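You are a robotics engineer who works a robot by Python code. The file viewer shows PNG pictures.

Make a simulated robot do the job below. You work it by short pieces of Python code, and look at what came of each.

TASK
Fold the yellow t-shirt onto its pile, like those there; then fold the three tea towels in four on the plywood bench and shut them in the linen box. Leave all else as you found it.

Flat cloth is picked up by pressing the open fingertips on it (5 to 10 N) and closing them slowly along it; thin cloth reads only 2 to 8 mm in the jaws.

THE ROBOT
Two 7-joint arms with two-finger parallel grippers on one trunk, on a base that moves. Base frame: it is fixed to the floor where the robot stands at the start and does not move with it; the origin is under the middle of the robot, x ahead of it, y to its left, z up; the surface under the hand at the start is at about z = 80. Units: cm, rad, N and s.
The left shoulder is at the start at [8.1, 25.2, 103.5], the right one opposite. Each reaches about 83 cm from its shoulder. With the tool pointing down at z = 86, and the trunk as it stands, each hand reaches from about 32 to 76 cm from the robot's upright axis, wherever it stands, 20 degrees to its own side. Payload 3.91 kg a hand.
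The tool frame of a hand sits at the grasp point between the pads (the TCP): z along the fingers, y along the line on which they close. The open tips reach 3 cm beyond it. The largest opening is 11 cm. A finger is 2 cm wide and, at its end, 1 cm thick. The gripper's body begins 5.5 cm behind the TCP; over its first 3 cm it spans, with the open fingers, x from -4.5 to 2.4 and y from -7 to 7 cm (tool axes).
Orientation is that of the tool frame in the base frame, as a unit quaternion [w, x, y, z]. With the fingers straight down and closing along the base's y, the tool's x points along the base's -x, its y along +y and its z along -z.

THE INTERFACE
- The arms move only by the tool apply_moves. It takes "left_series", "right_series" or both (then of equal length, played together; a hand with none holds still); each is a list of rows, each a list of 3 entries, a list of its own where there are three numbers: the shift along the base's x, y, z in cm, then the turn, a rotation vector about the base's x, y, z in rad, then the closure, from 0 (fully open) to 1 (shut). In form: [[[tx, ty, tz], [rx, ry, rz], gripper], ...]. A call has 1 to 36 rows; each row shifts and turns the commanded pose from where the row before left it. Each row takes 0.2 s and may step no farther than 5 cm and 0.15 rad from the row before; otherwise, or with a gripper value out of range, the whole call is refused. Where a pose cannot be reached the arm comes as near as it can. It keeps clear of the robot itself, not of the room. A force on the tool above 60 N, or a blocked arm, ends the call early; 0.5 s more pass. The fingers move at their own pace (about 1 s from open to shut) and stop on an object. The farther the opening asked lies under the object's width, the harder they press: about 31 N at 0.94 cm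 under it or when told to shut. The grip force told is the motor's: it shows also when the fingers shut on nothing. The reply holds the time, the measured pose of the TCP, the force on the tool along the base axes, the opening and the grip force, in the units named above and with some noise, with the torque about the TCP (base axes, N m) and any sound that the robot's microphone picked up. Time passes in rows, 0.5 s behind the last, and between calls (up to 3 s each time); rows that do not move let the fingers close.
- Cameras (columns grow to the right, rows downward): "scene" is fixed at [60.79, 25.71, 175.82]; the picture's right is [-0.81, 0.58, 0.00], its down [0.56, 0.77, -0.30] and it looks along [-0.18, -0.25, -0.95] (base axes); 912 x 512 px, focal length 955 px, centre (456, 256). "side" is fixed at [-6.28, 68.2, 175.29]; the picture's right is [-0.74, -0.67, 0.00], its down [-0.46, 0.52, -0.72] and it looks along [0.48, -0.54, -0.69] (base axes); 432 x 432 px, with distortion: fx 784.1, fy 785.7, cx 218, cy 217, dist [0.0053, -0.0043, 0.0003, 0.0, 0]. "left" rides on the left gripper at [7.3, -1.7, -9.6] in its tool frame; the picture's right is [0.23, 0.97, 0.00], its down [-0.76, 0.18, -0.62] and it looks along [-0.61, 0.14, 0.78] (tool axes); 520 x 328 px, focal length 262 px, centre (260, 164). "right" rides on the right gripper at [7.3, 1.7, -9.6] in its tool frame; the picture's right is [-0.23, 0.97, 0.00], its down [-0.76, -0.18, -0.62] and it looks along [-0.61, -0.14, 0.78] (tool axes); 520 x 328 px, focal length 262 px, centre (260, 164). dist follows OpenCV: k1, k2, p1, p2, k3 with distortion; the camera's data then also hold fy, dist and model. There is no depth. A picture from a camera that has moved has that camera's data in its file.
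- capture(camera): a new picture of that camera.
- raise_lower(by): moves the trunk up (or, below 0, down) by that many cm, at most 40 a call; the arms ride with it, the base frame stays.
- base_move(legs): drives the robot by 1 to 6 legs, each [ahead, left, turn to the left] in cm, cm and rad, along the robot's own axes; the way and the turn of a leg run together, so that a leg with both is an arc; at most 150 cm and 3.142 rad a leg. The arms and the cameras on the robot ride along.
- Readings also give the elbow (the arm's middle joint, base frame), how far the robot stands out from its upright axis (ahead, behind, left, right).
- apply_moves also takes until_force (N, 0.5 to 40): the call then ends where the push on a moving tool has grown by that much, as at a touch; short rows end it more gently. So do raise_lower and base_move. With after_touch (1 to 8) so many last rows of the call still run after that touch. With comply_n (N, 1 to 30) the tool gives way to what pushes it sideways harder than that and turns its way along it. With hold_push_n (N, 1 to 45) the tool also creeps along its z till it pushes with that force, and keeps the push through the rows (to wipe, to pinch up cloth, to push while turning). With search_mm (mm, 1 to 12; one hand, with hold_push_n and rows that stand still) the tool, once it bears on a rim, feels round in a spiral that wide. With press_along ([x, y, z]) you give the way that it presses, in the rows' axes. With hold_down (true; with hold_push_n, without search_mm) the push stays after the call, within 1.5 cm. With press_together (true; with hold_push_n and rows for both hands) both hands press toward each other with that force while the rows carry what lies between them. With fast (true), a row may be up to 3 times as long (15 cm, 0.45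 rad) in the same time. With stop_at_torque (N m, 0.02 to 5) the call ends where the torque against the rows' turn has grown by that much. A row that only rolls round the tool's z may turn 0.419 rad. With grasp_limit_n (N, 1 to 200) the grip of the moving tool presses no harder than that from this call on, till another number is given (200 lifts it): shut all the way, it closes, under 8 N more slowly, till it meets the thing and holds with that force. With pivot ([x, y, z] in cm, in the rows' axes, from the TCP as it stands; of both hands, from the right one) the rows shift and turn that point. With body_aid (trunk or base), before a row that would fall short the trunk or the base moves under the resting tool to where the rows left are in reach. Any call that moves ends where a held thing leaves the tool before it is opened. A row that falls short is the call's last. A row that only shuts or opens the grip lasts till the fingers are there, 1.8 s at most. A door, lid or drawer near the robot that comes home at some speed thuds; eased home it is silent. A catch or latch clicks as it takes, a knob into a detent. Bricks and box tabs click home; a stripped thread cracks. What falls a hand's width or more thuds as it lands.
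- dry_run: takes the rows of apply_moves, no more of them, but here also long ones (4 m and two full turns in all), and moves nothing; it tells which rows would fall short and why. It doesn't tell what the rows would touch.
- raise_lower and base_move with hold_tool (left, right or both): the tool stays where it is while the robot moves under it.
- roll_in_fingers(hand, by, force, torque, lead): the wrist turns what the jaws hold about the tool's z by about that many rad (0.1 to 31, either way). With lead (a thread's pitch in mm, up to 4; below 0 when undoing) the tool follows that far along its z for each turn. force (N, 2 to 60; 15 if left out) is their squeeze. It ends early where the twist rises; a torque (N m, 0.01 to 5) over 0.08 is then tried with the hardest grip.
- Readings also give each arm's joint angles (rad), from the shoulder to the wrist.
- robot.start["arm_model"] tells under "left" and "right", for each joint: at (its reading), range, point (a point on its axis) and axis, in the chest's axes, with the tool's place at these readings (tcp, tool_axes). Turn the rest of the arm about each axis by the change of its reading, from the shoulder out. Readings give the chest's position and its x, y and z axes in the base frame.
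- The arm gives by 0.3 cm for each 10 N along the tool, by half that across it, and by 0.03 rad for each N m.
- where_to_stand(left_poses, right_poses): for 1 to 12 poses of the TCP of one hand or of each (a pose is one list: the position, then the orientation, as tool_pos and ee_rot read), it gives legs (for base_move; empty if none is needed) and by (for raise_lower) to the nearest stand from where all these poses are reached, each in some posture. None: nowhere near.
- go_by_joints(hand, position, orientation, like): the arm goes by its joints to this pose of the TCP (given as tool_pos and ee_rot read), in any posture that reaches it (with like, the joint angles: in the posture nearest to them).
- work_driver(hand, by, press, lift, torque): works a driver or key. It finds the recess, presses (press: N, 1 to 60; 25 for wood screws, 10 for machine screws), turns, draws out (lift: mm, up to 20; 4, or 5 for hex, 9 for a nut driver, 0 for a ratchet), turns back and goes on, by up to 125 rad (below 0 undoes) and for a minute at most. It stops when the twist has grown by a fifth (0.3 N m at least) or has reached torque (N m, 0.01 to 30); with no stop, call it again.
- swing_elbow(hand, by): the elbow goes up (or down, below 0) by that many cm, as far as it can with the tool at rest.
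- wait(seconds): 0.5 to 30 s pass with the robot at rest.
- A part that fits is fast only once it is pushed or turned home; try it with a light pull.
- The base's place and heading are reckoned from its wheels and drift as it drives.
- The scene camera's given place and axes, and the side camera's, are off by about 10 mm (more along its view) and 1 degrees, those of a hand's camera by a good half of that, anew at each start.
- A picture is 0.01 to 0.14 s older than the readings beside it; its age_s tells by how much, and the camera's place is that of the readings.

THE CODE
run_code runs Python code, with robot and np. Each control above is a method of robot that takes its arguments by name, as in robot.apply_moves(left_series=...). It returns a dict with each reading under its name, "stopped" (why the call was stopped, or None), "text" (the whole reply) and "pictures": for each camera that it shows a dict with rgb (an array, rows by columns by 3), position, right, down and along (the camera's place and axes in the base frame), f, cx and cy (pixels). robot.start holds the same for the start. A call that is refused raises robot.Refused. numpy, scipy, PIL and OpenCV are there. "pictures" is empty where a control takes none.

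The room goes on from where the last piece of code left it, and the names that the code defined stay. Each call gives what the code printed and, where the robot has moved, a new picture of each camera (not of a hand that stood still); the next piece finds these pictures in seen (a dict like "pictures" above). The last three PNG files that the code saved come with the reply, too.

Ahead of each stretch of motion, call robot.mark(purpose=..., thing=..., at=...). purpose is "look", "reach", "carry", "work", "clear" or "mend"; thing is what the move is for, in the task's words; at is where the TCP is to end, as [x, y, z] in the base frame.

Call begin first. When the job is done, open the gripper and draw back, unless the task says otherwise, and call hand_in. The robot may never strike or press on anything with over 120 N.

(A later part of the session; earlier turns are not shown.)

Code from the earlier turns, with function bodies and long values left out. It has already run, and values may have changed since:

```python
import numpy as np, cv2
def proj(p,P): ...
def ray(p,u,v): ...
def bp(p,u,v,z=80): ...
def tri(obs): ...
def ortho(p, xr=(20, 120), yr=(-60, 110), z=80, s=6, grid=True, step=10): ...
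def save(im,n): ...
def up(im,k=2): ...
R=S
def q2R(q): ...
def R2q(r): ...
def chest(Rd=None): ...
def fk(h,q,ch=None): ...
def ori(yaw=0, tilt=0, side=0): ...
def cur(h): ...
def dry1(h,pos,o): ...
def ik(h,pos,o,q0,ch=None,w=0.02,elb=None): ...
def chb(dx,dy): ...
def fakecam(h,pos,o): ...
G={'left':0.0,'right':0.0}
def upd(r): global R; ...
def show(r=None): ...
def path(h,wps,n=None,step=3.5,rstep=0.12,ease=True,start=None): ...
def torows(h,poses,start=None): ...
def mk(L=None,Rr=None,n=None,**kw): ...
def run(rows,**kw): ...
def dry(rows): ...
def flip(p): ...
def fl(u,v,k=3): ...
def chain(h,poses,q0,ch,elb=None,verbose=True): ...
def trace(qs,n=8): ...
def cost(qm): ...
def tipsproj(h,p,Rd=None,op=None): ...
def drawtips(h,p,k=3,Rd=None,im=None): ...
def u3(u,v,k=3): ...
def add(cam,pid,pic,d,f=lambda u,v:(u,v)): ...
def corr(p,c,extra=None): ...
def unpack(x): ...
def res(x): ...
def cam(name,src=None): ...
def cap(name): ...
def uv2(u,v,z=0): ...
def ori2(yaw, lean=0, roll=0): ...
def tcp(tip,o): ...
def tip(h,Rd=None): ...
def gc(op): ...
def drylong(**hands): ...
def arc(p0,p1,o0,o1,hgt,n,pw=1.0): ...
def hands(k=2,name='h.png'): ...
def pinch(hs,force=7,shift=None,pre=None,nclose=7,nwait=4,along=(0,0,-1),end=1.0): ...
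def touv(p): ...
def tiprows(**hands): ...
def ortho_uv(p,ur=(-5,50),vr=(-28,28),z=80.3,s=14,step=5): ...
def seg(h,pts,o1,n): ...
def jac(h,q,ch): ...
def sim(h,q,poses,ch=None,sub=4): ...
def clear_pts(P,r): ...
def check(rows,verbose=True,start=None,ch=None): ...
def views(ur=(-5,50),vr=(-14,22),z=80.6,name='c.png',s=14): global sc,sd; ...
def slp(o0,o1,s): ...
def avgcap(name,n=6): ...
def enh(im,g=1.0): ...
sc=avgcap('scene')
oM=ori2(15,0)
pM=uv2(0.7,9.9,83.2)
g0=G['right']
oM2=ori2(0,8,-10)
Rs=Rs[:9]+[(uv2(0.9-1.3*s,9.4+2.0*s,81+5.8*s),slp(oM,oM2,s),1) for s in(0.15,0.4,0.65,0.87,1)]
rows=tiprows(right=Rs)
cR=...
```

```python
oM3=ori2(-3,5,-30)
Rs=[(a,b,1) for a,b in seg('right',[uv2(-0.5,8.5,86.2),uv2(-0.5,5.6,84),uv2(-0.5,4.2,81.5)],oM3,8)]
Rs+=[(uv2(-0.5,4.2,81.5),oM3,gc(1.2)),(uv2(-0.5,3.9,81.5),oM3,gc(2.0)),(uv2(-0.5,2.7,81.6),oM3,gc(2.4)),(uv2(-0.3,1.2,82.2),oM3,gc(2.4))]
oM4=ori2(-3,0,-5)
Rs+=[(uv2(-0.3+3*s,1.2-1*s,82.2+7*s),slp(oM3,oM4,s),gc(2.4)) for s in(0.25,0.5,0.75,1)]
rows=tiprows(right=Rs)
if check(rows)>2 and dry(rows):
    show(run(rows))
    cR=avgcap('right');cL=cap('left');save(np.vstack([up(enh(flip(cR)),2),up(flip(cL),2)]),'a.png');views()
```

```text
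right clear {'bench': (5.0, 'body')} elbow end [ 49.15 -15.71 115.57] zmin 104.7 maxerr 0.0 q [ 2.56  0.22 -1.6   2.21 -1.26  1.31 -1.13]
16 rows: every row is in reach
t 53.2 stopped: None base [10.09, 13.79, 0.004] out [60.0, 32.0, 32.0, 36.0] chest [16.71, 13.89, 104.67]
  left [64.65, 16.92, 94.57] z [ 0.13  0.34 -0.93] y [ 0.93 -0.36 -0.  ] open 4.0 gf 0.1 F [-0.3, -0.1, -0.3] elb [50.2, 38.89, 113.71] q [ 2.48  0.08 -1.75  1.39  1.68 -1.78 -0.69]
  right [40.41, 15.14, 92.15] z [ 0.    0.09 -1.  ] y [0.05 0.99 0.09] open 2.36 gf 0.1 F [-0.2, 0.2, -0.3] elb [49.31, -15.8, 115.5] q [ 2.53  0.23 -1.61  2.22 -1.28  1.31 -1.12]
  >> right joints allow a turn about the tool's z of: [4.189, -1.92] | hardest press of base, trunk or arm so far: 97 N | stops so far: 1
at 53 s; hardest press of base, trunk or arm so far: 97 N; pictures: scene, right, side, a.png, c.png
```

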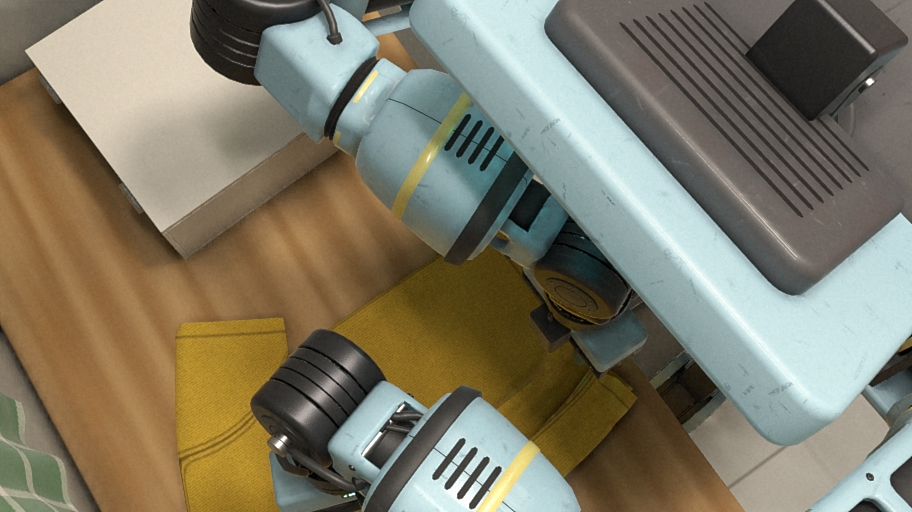

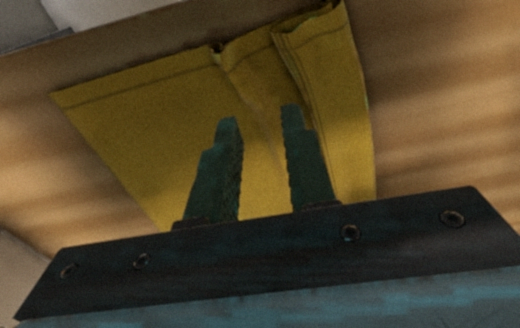

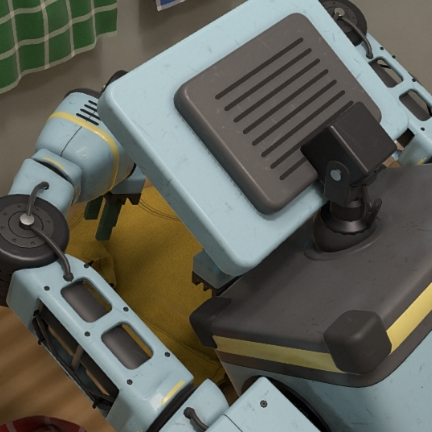

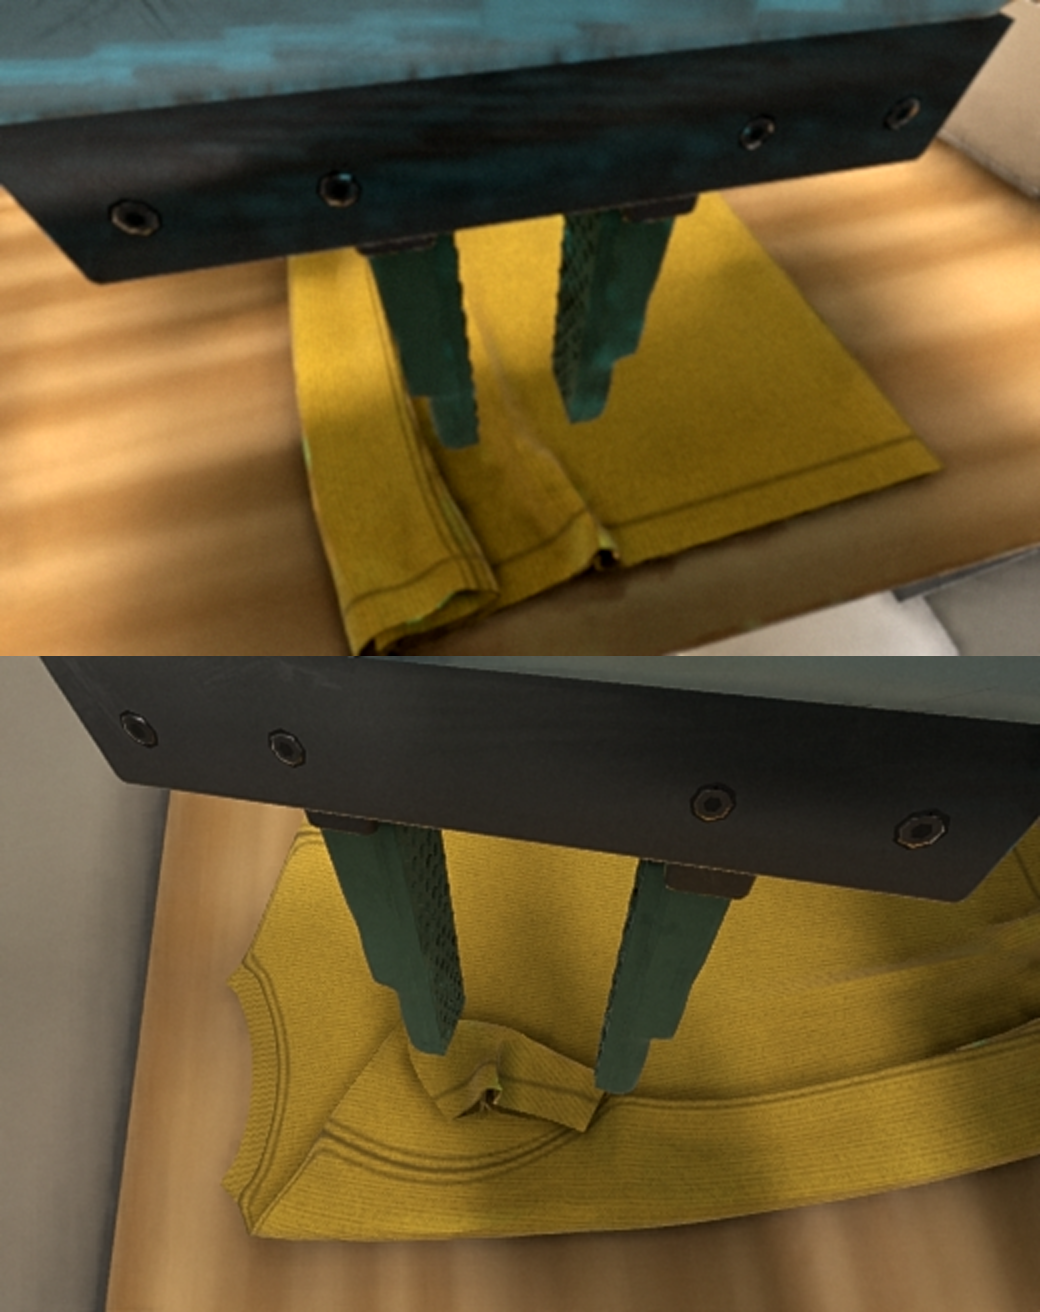

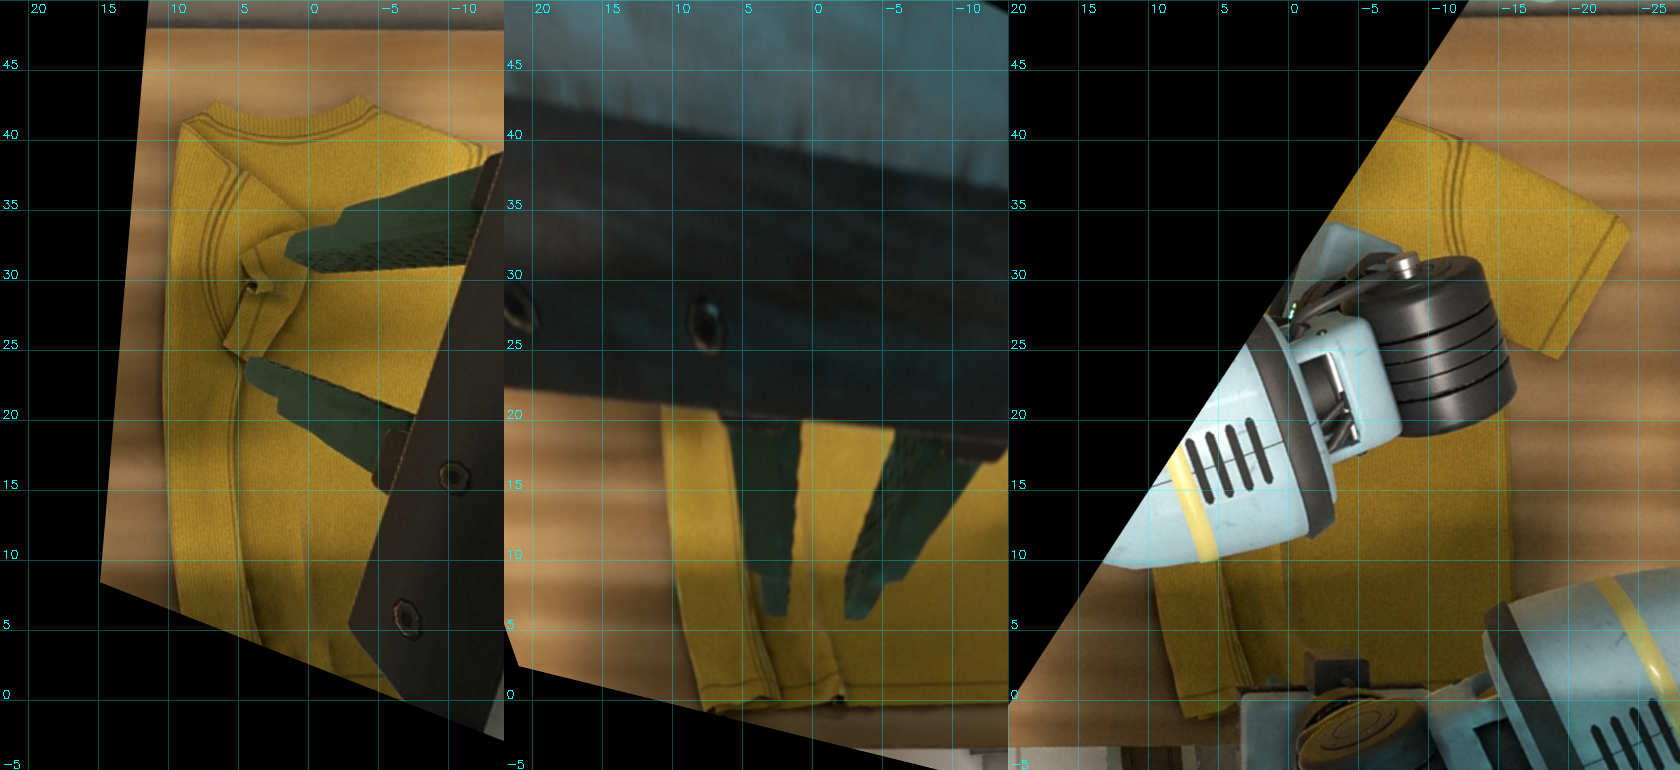

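```python
hR=bp(cR,*fl(943,468,2),80.3);print('hemR',touv(hR))
sl_,su_=bp(sc,285,318,80.3),bp(sc,180,322,80.3);print(touv(sl_),touv(su_),touv(bp(sc,290,355,80.3)))
cuff=(su_-sl_)/np.linalg.norm(su_-sl_);nin=np.array([-cuff[1],cuff[0],0]);print(nin)
B0=sl_+0.62*(su_-sl_)+1.3*nin;B0[2]=80.3;yB=np.degrees(np.arctan2(-nin[0],nin[1]));oB0=ori2(yB,0)
hu=touv(hR);A0=uv2(hu[0]+1.1,hu[1]+1.3,80.3)
for lA in (0,8,15):
    oA0=ori2(-2.7,lA)
    uB=touv(B0+0.8*nin);B1=uv2(uB[0],2*(-8.3)-uB[1],81.6);A1=uv2(hu[0]+1.1,2*(-9.5)-(hu[1]+2.1),81.4);oB1=ori2(-5.4-yB,0,20);oA1=ori2(-2.7,10,15)
    drylong(right=[([55,5,88],ori2(-15)),(B0+[0,0,3],oB0),(B0,oB0)]+arc(B0,B1,oB0,oB1,10,6),left=[([58,18,90],ori2(-70,10)),(A0+[0,0,3],oA0),(A0,oA0)]+arc(A0,A1,oA0,oA1,4.5,6))
print(B0,B1,A0,A1,yB)
```

```text
hemR [ -0.05 -16.17]
[ 24.19 -19.16] [ 33.48 -24.75] [ 25.71 -15.51]
[0.55 0.83 0.  ]
left hand would fall short: row 2 (row 2: the arm would meet the robot's body; short by 1.1 cm and 0.052 rad; the last pose is in reach with the trunk moved by 15.0 cm; with body_aid the robot looks for a place from which the rows are in reach)
every row is in reach
every row is in reach
[67.35 -7.53 80.3 ] [68.97 18.16 81.6 ] [38.12  0.49 80.3 ] [38.59 10.42 81.4 ] -33.676489534960645
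at 53 s; hardest press of base, trunk or arm so far: 97 N; pictures: scene, side
```

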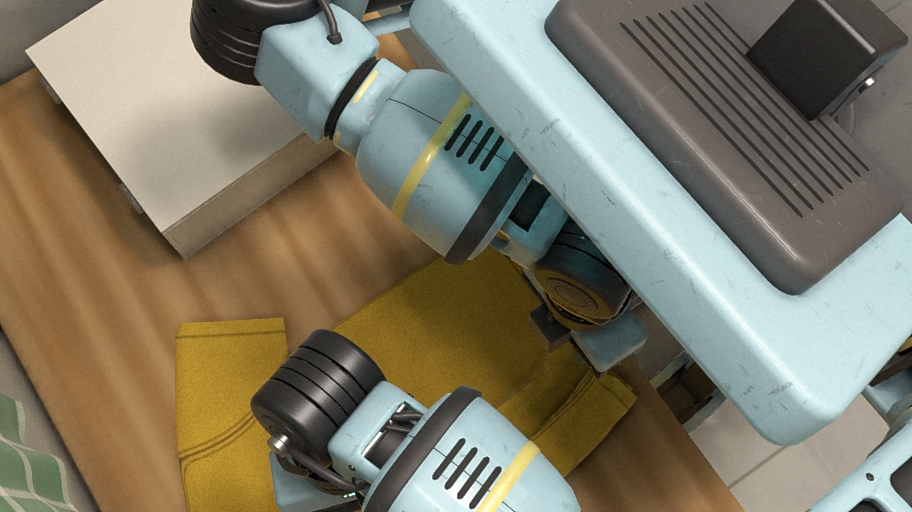

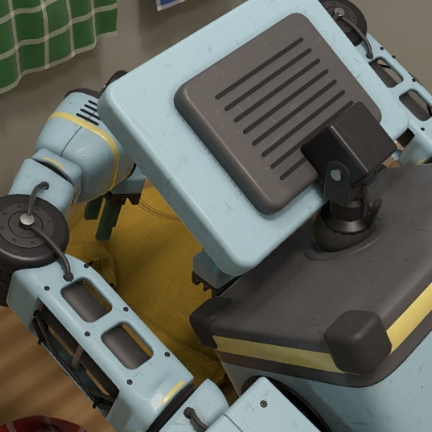

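```python
oA0=ori2(-2.7,8)
def W(t,o,op=None): return (tcp(t,o),o,None if op is None else gc(op))
rows=mk(L=[W([60,24,90],ori2(-75,10),3),W([47,17,87],ori2(-30,8),2.3),W(A0+[0,0,1.5],oA0,2.0)],Rr=[W([48,-1,88.5],ori2(-12),2.2),W([62,-6.5,86],ori2(-28),2.0),W(B0+[0,0,1.5],oB0,2.0)],rstep=0.135)
if check(rows)>0.3 and dry(rows):
    robot.mark(purpose='reach',thing="the yellow t-shirt's right sleeve and hem corner",at=[float(v) for v in tcp(B0,oB0)])
    show(run(rows))
def tipsdraw(h,im,xr,yr,s):
    pos=np.array(R[h+'_tool_pos']);T=q2R(R[h+'_ee_rot']).as_matrix();o=R[h+'_opening']/2
    for sg in(1,-1):
        pts=np.array([pos+T@np.array([x,sg*(o+y),3]) for x,y in((1,0),(-1,0),(-1,1),(1,1))])
        cv2.polylines(im,[np.round(np.stack([(yr[1]-pts[:,1])*s,(xr[1]-pts[:,0])*s],-1)).astype(np.int32)],True,(255,0,0),1)
    return im
def near(z=80.3,r=7,s=45,name='c.png',hs=('left','right')):
    global cL,cR
    ims=[];raw=[]
    for h in hs:
        p=avgcap(h,4);globals()['c'+h[0].upper()]=p;t=np.round(tip(h));xr=(t[0]-r,t[0]+r);yr=(t[1]-r,t[1]+r)
        ims.append(tipsdraw(h,enh(ortho(p,xr,yr,z,s,step=2)),xr,yr,s));raw.append(up(enh(flip(p)),2));print(h,'tip',tip(h))
    save(np.vstack(raw),'h.png');save(np.hstack([i[:int(2*r*s),:int(2*r*s)] for i in ims]),name)
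near()
```

```text
left clear {} elbow end [ 49.    28.96 112.13] zmin 112.1 maxerr 0.0 q [ 2.45 -0.22 -1.77  1.78  1.95 -1.22  1.84]
right clear {'Rwall': (3.9, 'elb'), 'box': (1.4, 'body')} elbow end [ 46.08 -29.52 107.94] zmin 107.9 maxerr 0.0 q [ 2.35  0.66 -1.83  1.59 -1.43  1.42 -1.65]
19 rows: every row is in reach
t 58.0 stopped: None base [10.09, 13.78, 0.004] out [62.0, 32.0, 32.0, 51.0] chest [16.72, 13.91, 104.6]
  left [38.63, 0.45, 84.79] z [-0.14  0.01 -0.99] y [0.05 1.   0.  ] open 2.08 gf 0.0 F [-0.1, -0.3, -0.1] elb [50.4, 29.8, 105.61] q [ 2.23 -0.2  -1.61  1.78  1.76 -1.45  1.91]
  right [67.34, -7.53, 84.78] z [ 0. -0. -1.] y [0.55 0.83 0.  ] open 2.05 gf 0.1 F [0.0, 0.7, -0.1] elb [46.09, -29.51, 108.01] q [ 2.35  0.67 -1.84  1.6  -1.43  1.42 -1.65]
  >> left joints allow a turn about the tool's z of: [4.887, -1.047] | right joints allow a turn about the tool's z of: [4.712, -1.222] | hardest press of base, trunk or arm so far: 97 N | stops so far: 1
left tip [38.21  0.47 81.82]
right tip [67.35 -7.53 81.78]
at 58 s; hardest press of base, trunk or arm so far: 97 N; pictures: scene, right, left, side, h.png, c.png
```

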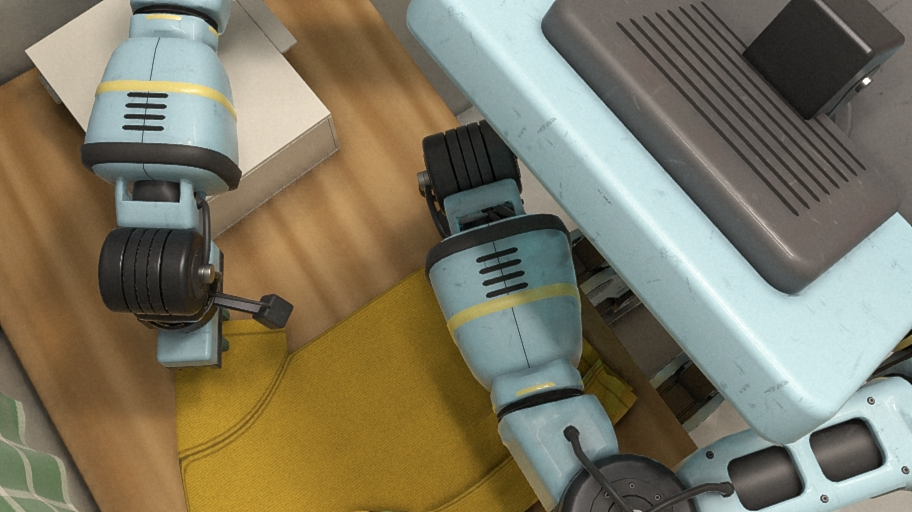

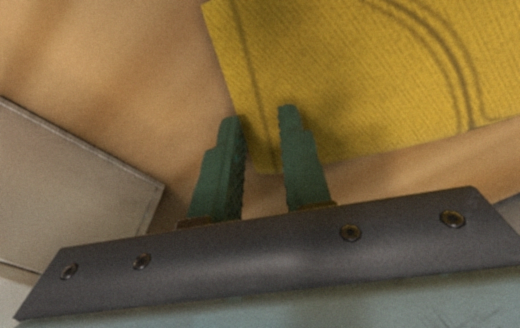

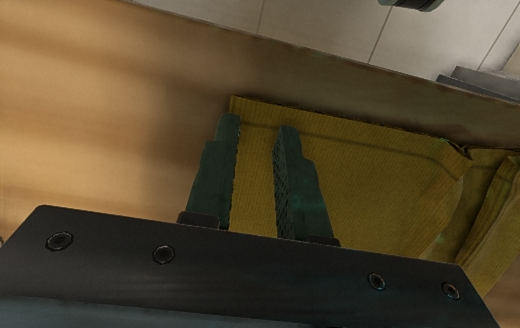

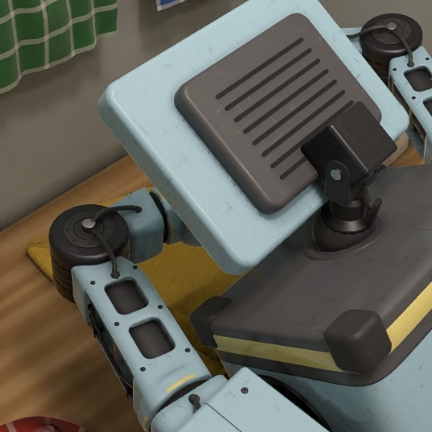

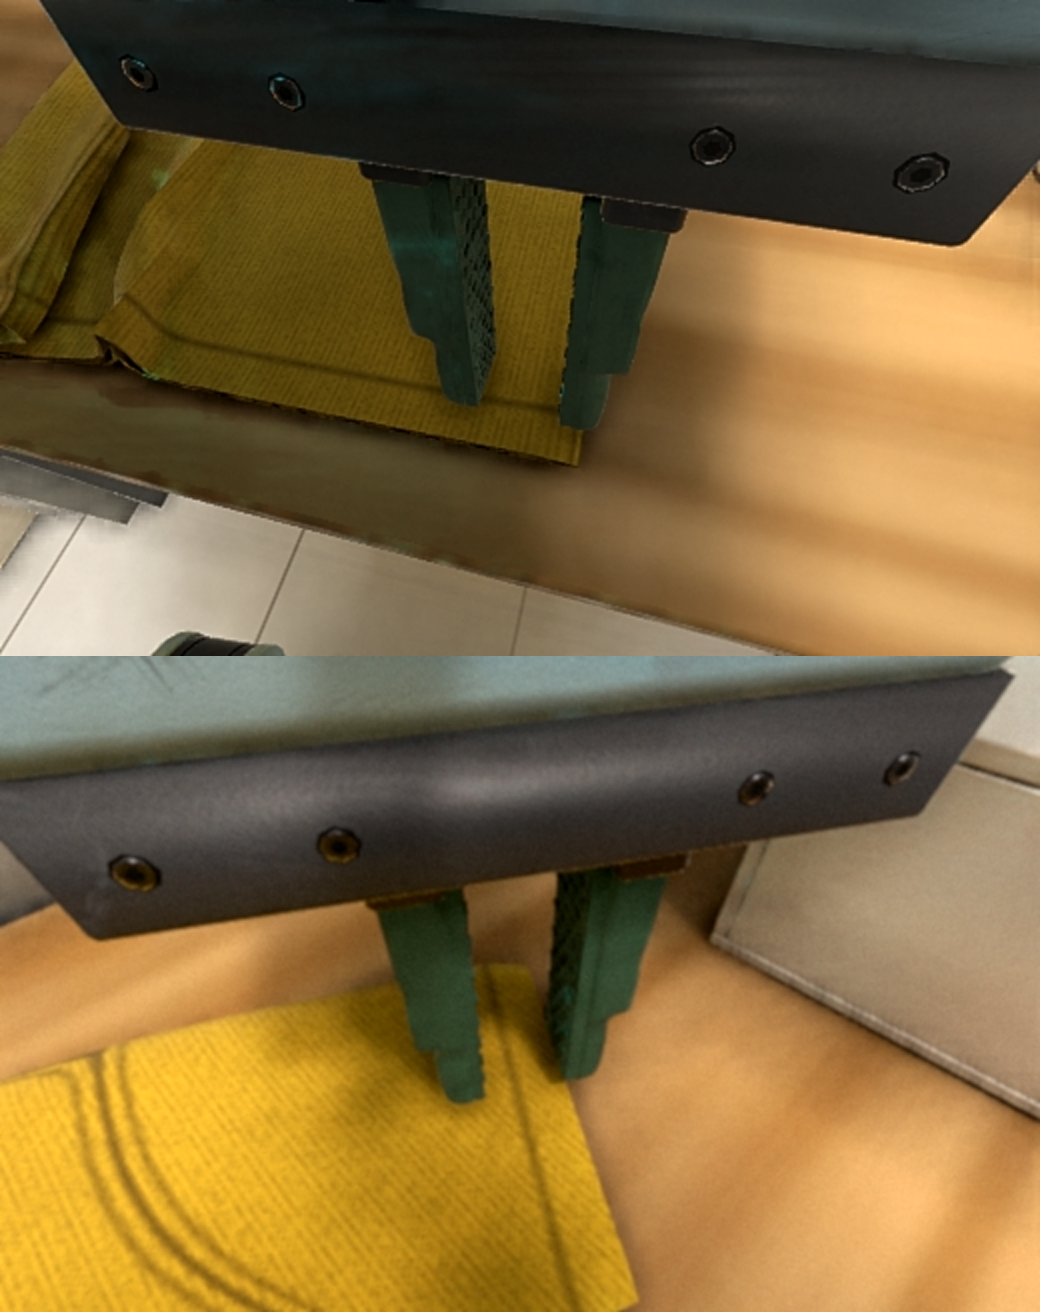

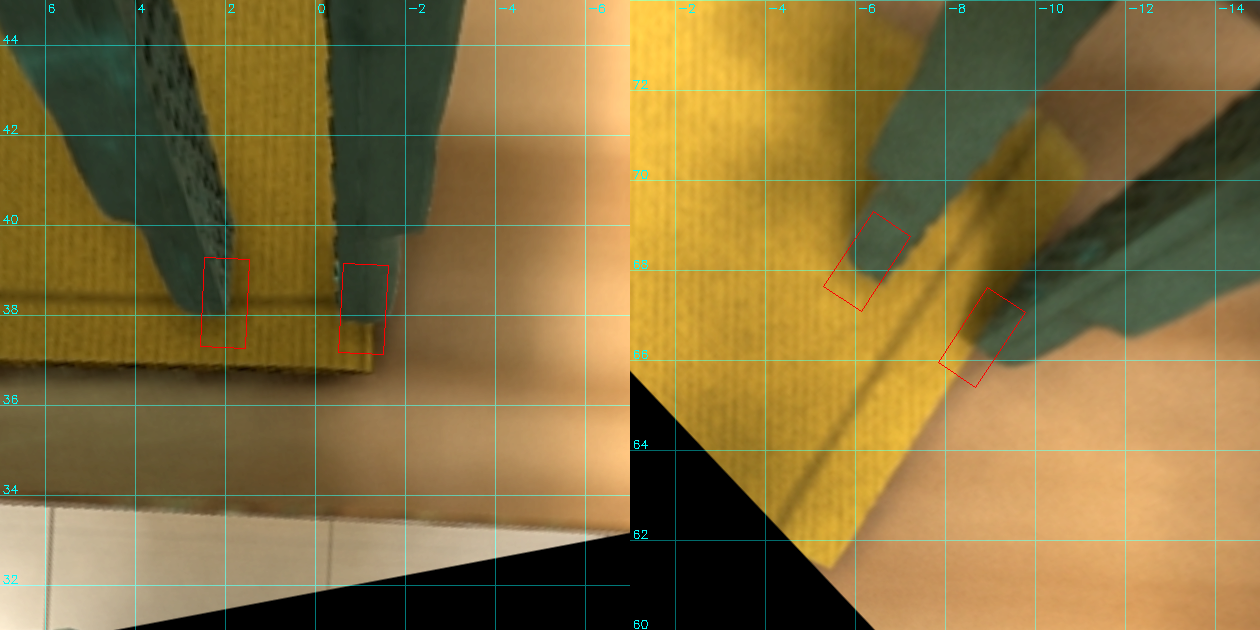

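```python
show(pinch(['left','right'],pre={'left':[-0.4,-0.4,-0.9],'right':[0,0,-0.9]},shift={'left':[0.04,0.8,0],'right':list(0.8*nin)},nclose=5,nwait=4))
near()
```

```text
t 60.9 stopped: None base [10.09, 13.78, 0.004] out [63.0, 32.0, 32.0, 50.0] chest [16.63, 13.9, 104.58]
  left [38.17, 0.76, 83.07] z [-0.14  0.   -0.99] y [ 0.04  1.   -0.  ] open 0.06 gf 0.3 F [-1.0, -1.6, 7.2] elb [50.41, 29.93, 104.59] q [ 2.2  -0.19 -1.65  1.8   1.72 -1.43  1.93]
  right [67.83, -6.88, 83.49] z [ 0.01 -0.   -1.  ] y [0.55 0.83 0.  ] open 0.43 gf 4.3 F [-1.4, -1.7, 7.6] elb [46.59, -28.78, 107.21] q [ 2.32  0.64 -1.84  1.57 -1.45  1.4  -1.65]
  >> left joints allow a turn about the tool's z of: [4.887, -1.047] | right joints allow a turn about the tool's z of: [4.887, -1.222] | hardest press of base, trunk or arm so far: 97 N | stops so far: 1
left tip [37.76  0.77 80.1 ]
right tip [67.85 -6.89 80.49]
at 61 s; hardest press of base, trunk or arm so far: 97 N; pictures: scene, right, left, side, h.png, c.png
```

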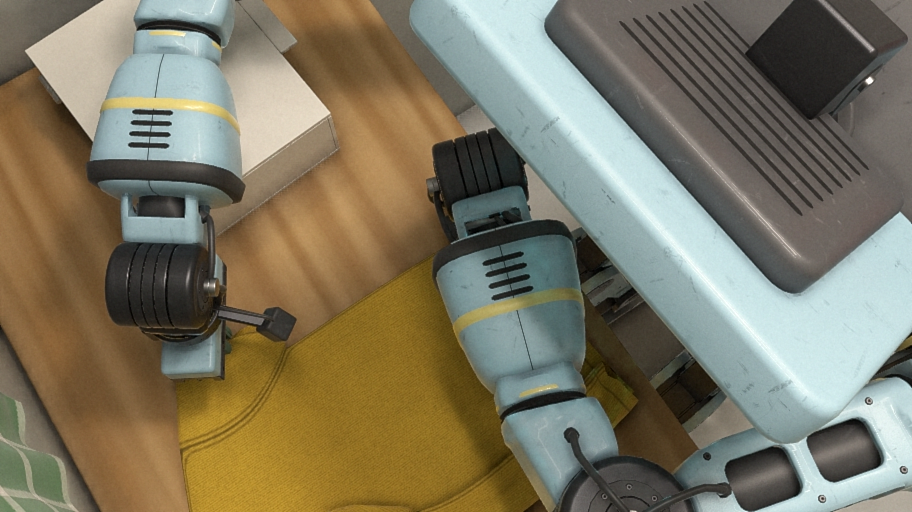

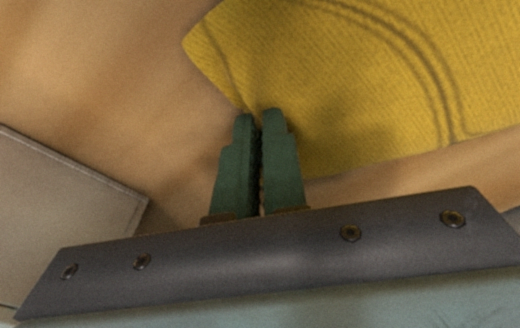

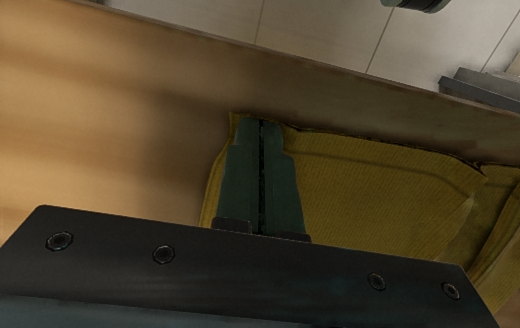

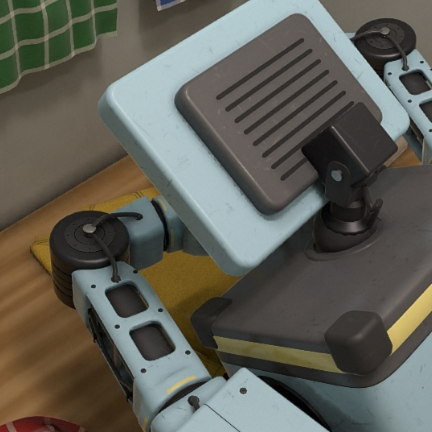

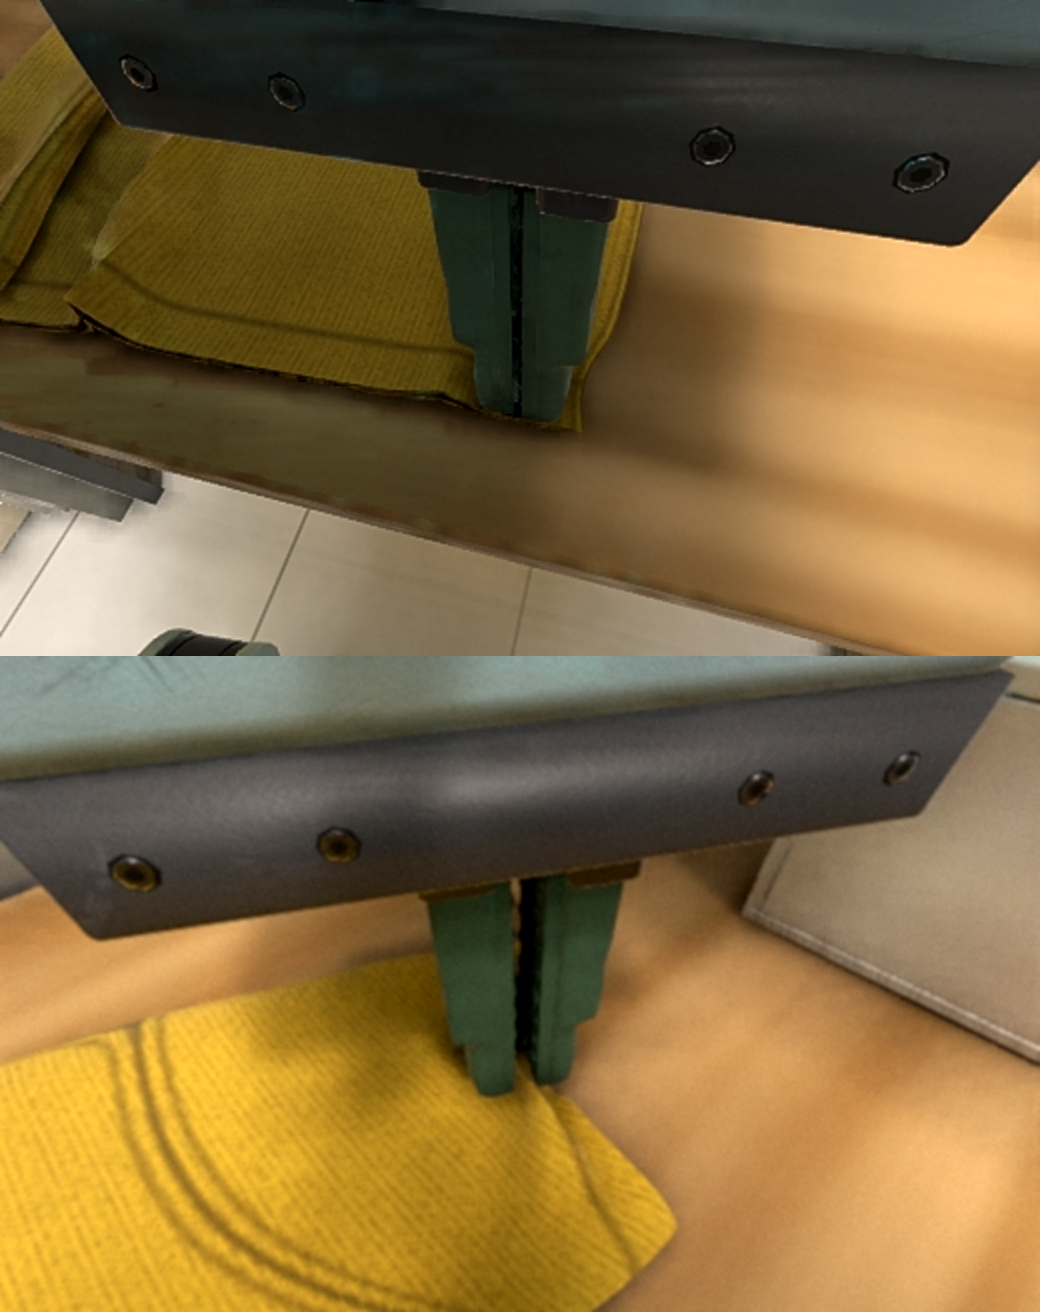

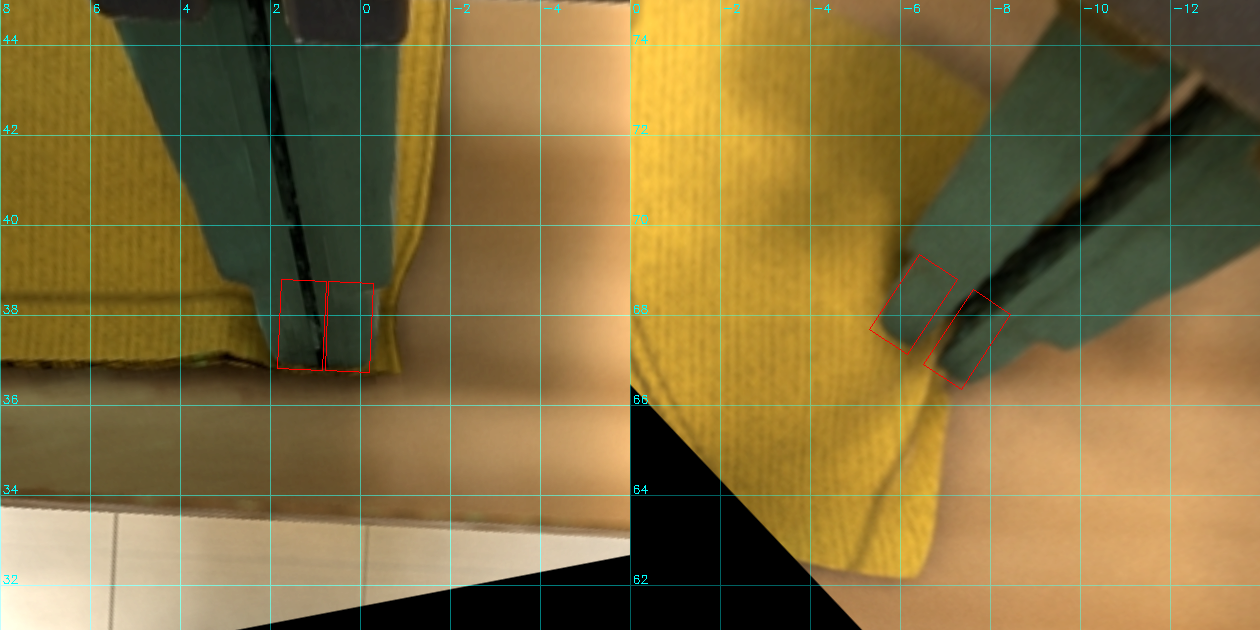

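```python
oA0=ori2(-2.7,2);oc=cur('left')[1]
pA=np.array([38.1,1.05,81.2])
Ls=[(tip('left')+[0,0,0.7],oc,1.0),(tip('left')+[0.1,0.1,1.3],slp(oc,oA0,.4),gc(1.5)),(pA+[0,0,0.3],oA0,gc(3.1)),(pA,oA0,gc(3.1))]
rows=tiprows(left=Ls)
if dry(rows):
    robot.mark(purpose='mend',thing="the yellow t-shirt's right hem corner",at=[float(v) for v in tcp(pA-[0,0,1],oA0)])
    run(rows);near(hs=('left',),name='a.png')
    show(pinch(['left'],force=8,pre={'left':[0,0,-0.7]},shift={'left':[0.04,0.8,0]},nclose=8,nwait=4))
    near(hs=('left',))
```

```text
4 rows: every row is in reach
left tip [38.11  1.24 80.97]
t 65.3 stopped: None base [10.09, 13.78, 0.004] out [63.0, 32.0, 32.0, 50.0] chest [16.64, 13.91, 104.58]
  left [38.28, 1.87, 83.04] z [-0.04  0.   -1.  ] y [0.05 1.   0.  ] open 0.4 gf 10.9 F [-0.4, -0.4, 9.3] elb [50.51, 30.29, 105.69] q [ 2.24 -0.18 -1.66  1.88  1.65 -1.43  2.  ]
  right [67.85, -6.85, 83.49] z [ 0.01 -0.   -1.  ] y [0.55 0.83 0.  ] open 0.43 gf 3.8 F [-0.6, -1.5, 6.8] elb [46.59, -28.78, 107.21] q [ 2.32  0.64 -1.84  1.57 -1.45  1.4  -1.65]
  >> left joints allow a turn about the tool's z of: [4.887, -0.873] | hardest press of base, trunk or arm so far: 97 N | stops so far: 1
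left tip [38.16  1.88 80.04]
at 65 s; hardest press of base, trunk or arm so far: 97 N; pictures: scene, left, side, a.png, h.png, c.png
```

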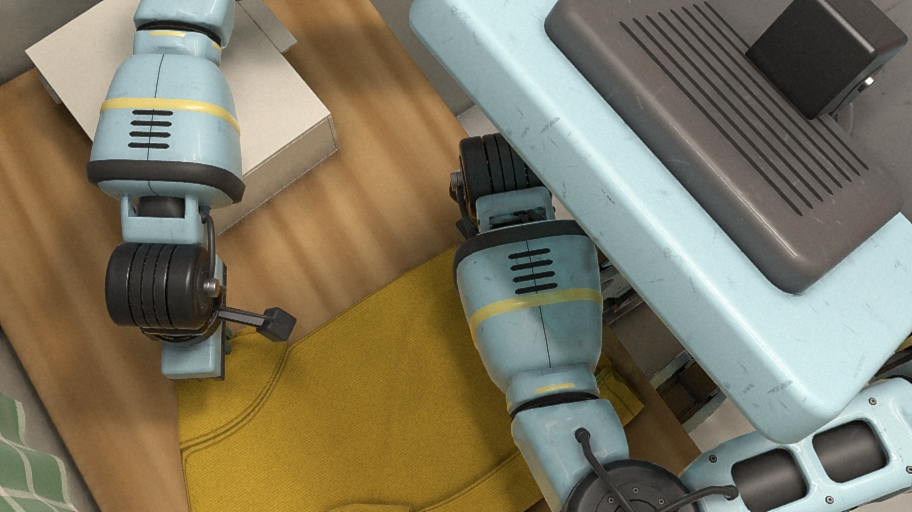

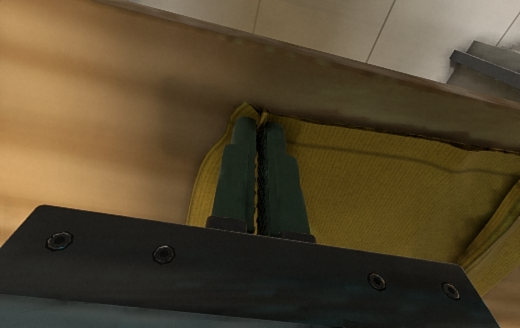

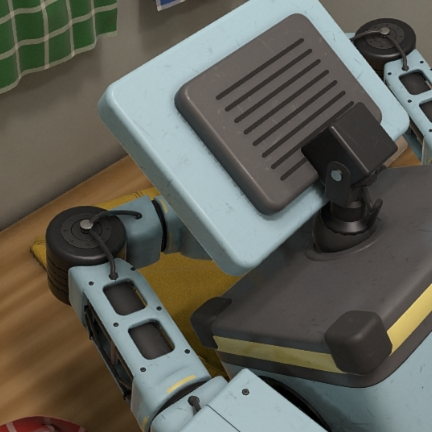

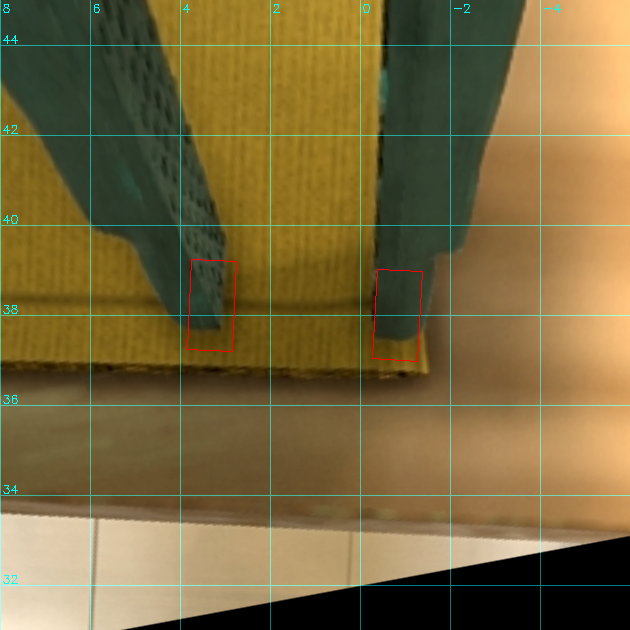

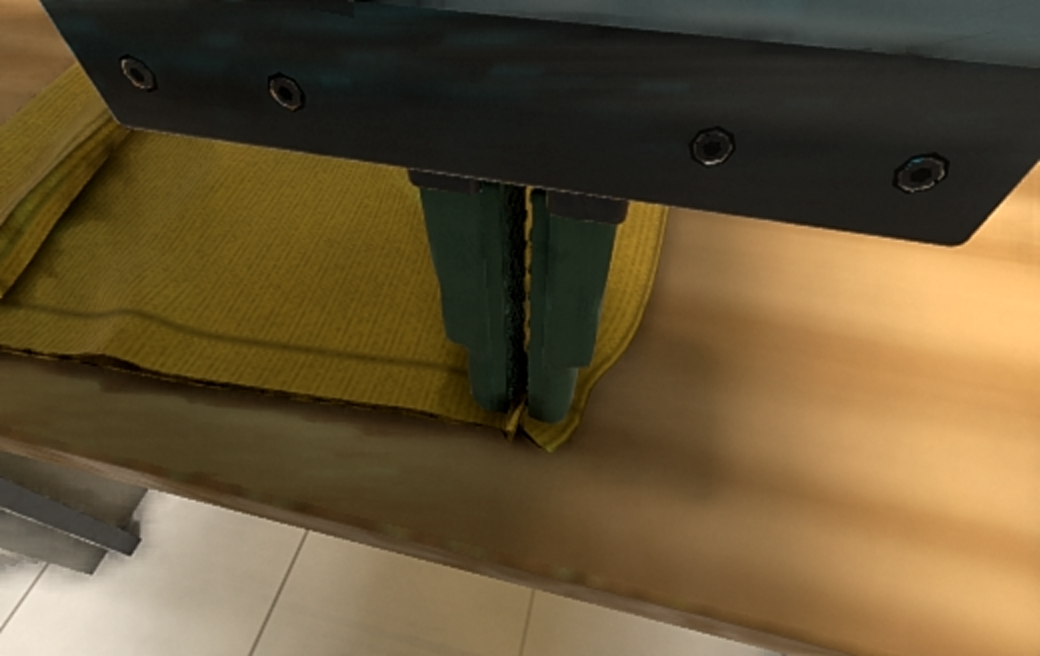

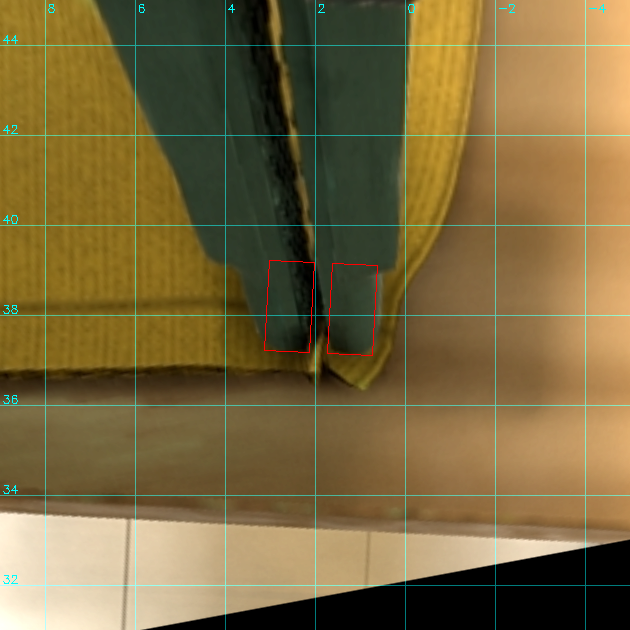

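```python
tB,tA=tip('right'),tip('left');uB,uA=touv(tB),touv(tA);print(uB,uA)
for rB,rA in[(28,42),(24,38),(20,30)]:
    B1=uv2(uB[0]-0.2,3.2,83.2);A1=uv2(uA[0]-0.2,-6.2,82.0);oB1=ori2(-5.4-yB,0,rB);oA1=ori2(-2.7,12,rA)
    arcR=arc(tB+[0,0,0.2],B1,cur('right')[1],oB1,9.0,18);arcL=arc(tA+[0,0,0.3],A1,cur('left')[1],oA1,2.6,18)
    rows=tiprows(left=arcL,right=arcR)
    if check(rows)>0.3 and dry(rows):
        robot.mark(purpose='work',thing='fold the right side of the yellow t-shirt in',at=[float(v) for v in tcp(B1,oB1)])
        show(run(rows));hands();views(vr=(-18,18));break
```

```text
[ 31.11 -20.81] [  1.03 -13.48]
left clear {'bench': (2.7, 'body')} elbow end [47.19 54.13 96.11] zmin 96.1 maxerr 0.0 q [ 1.91  0.55 -1.55  2.39  1.37 -0.9   1.85]
right clear {'box': (2.7, 'body')} elbow end [ 49.58  -0.5  108.39] zmin 108.2 maxerr 0.0 q [ 2.35 -0.24 -1.92  1.   -1.57  1.66 -2.44]
18 rows: every row is in reach
t 69.7 stopped: None base [10.09, 13.79, 0.004] out [61.0, 32.0, 46.0, 32.0] chest [16.73, 13.93, 104.49]
  left [38.88, 11.26, 83.85] z [-0.18 -0.66 -0.73] y [-0.1   0.75 -0.65] open 0.37 gf 10.5 F [0.3, -0.2, 0.0] elb [47.3, 54.2, 96.01] q [ 1.91  0.56 -1.55  2.4   1.35 -0.9   1.85]
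  right [68.12, 18.42, 85.46] z [ 0.22 -0.41 -0.88] y [-0.42  0.78 -0.47] open 0.25 gf 31.0 F [-0.1, -0.1, 0.0] elb [50.1, -1.01, 106.2] q [ 2.27 -0.23 -1.8   1.   -1.71  1.74 -2.44]
  >> left joints allow a turn about the tool's z of: [6.283, -1.222] | right joints allow a turn about the tool's z of: [5.585, -0.349] | hardest press of base, trunk or arm so far: 97 N | stops so far: 1
at 70 s; hardest press of base, trunk or arm so far: 97 N; pictures: scene, right, left, side, h.png, c.png
```

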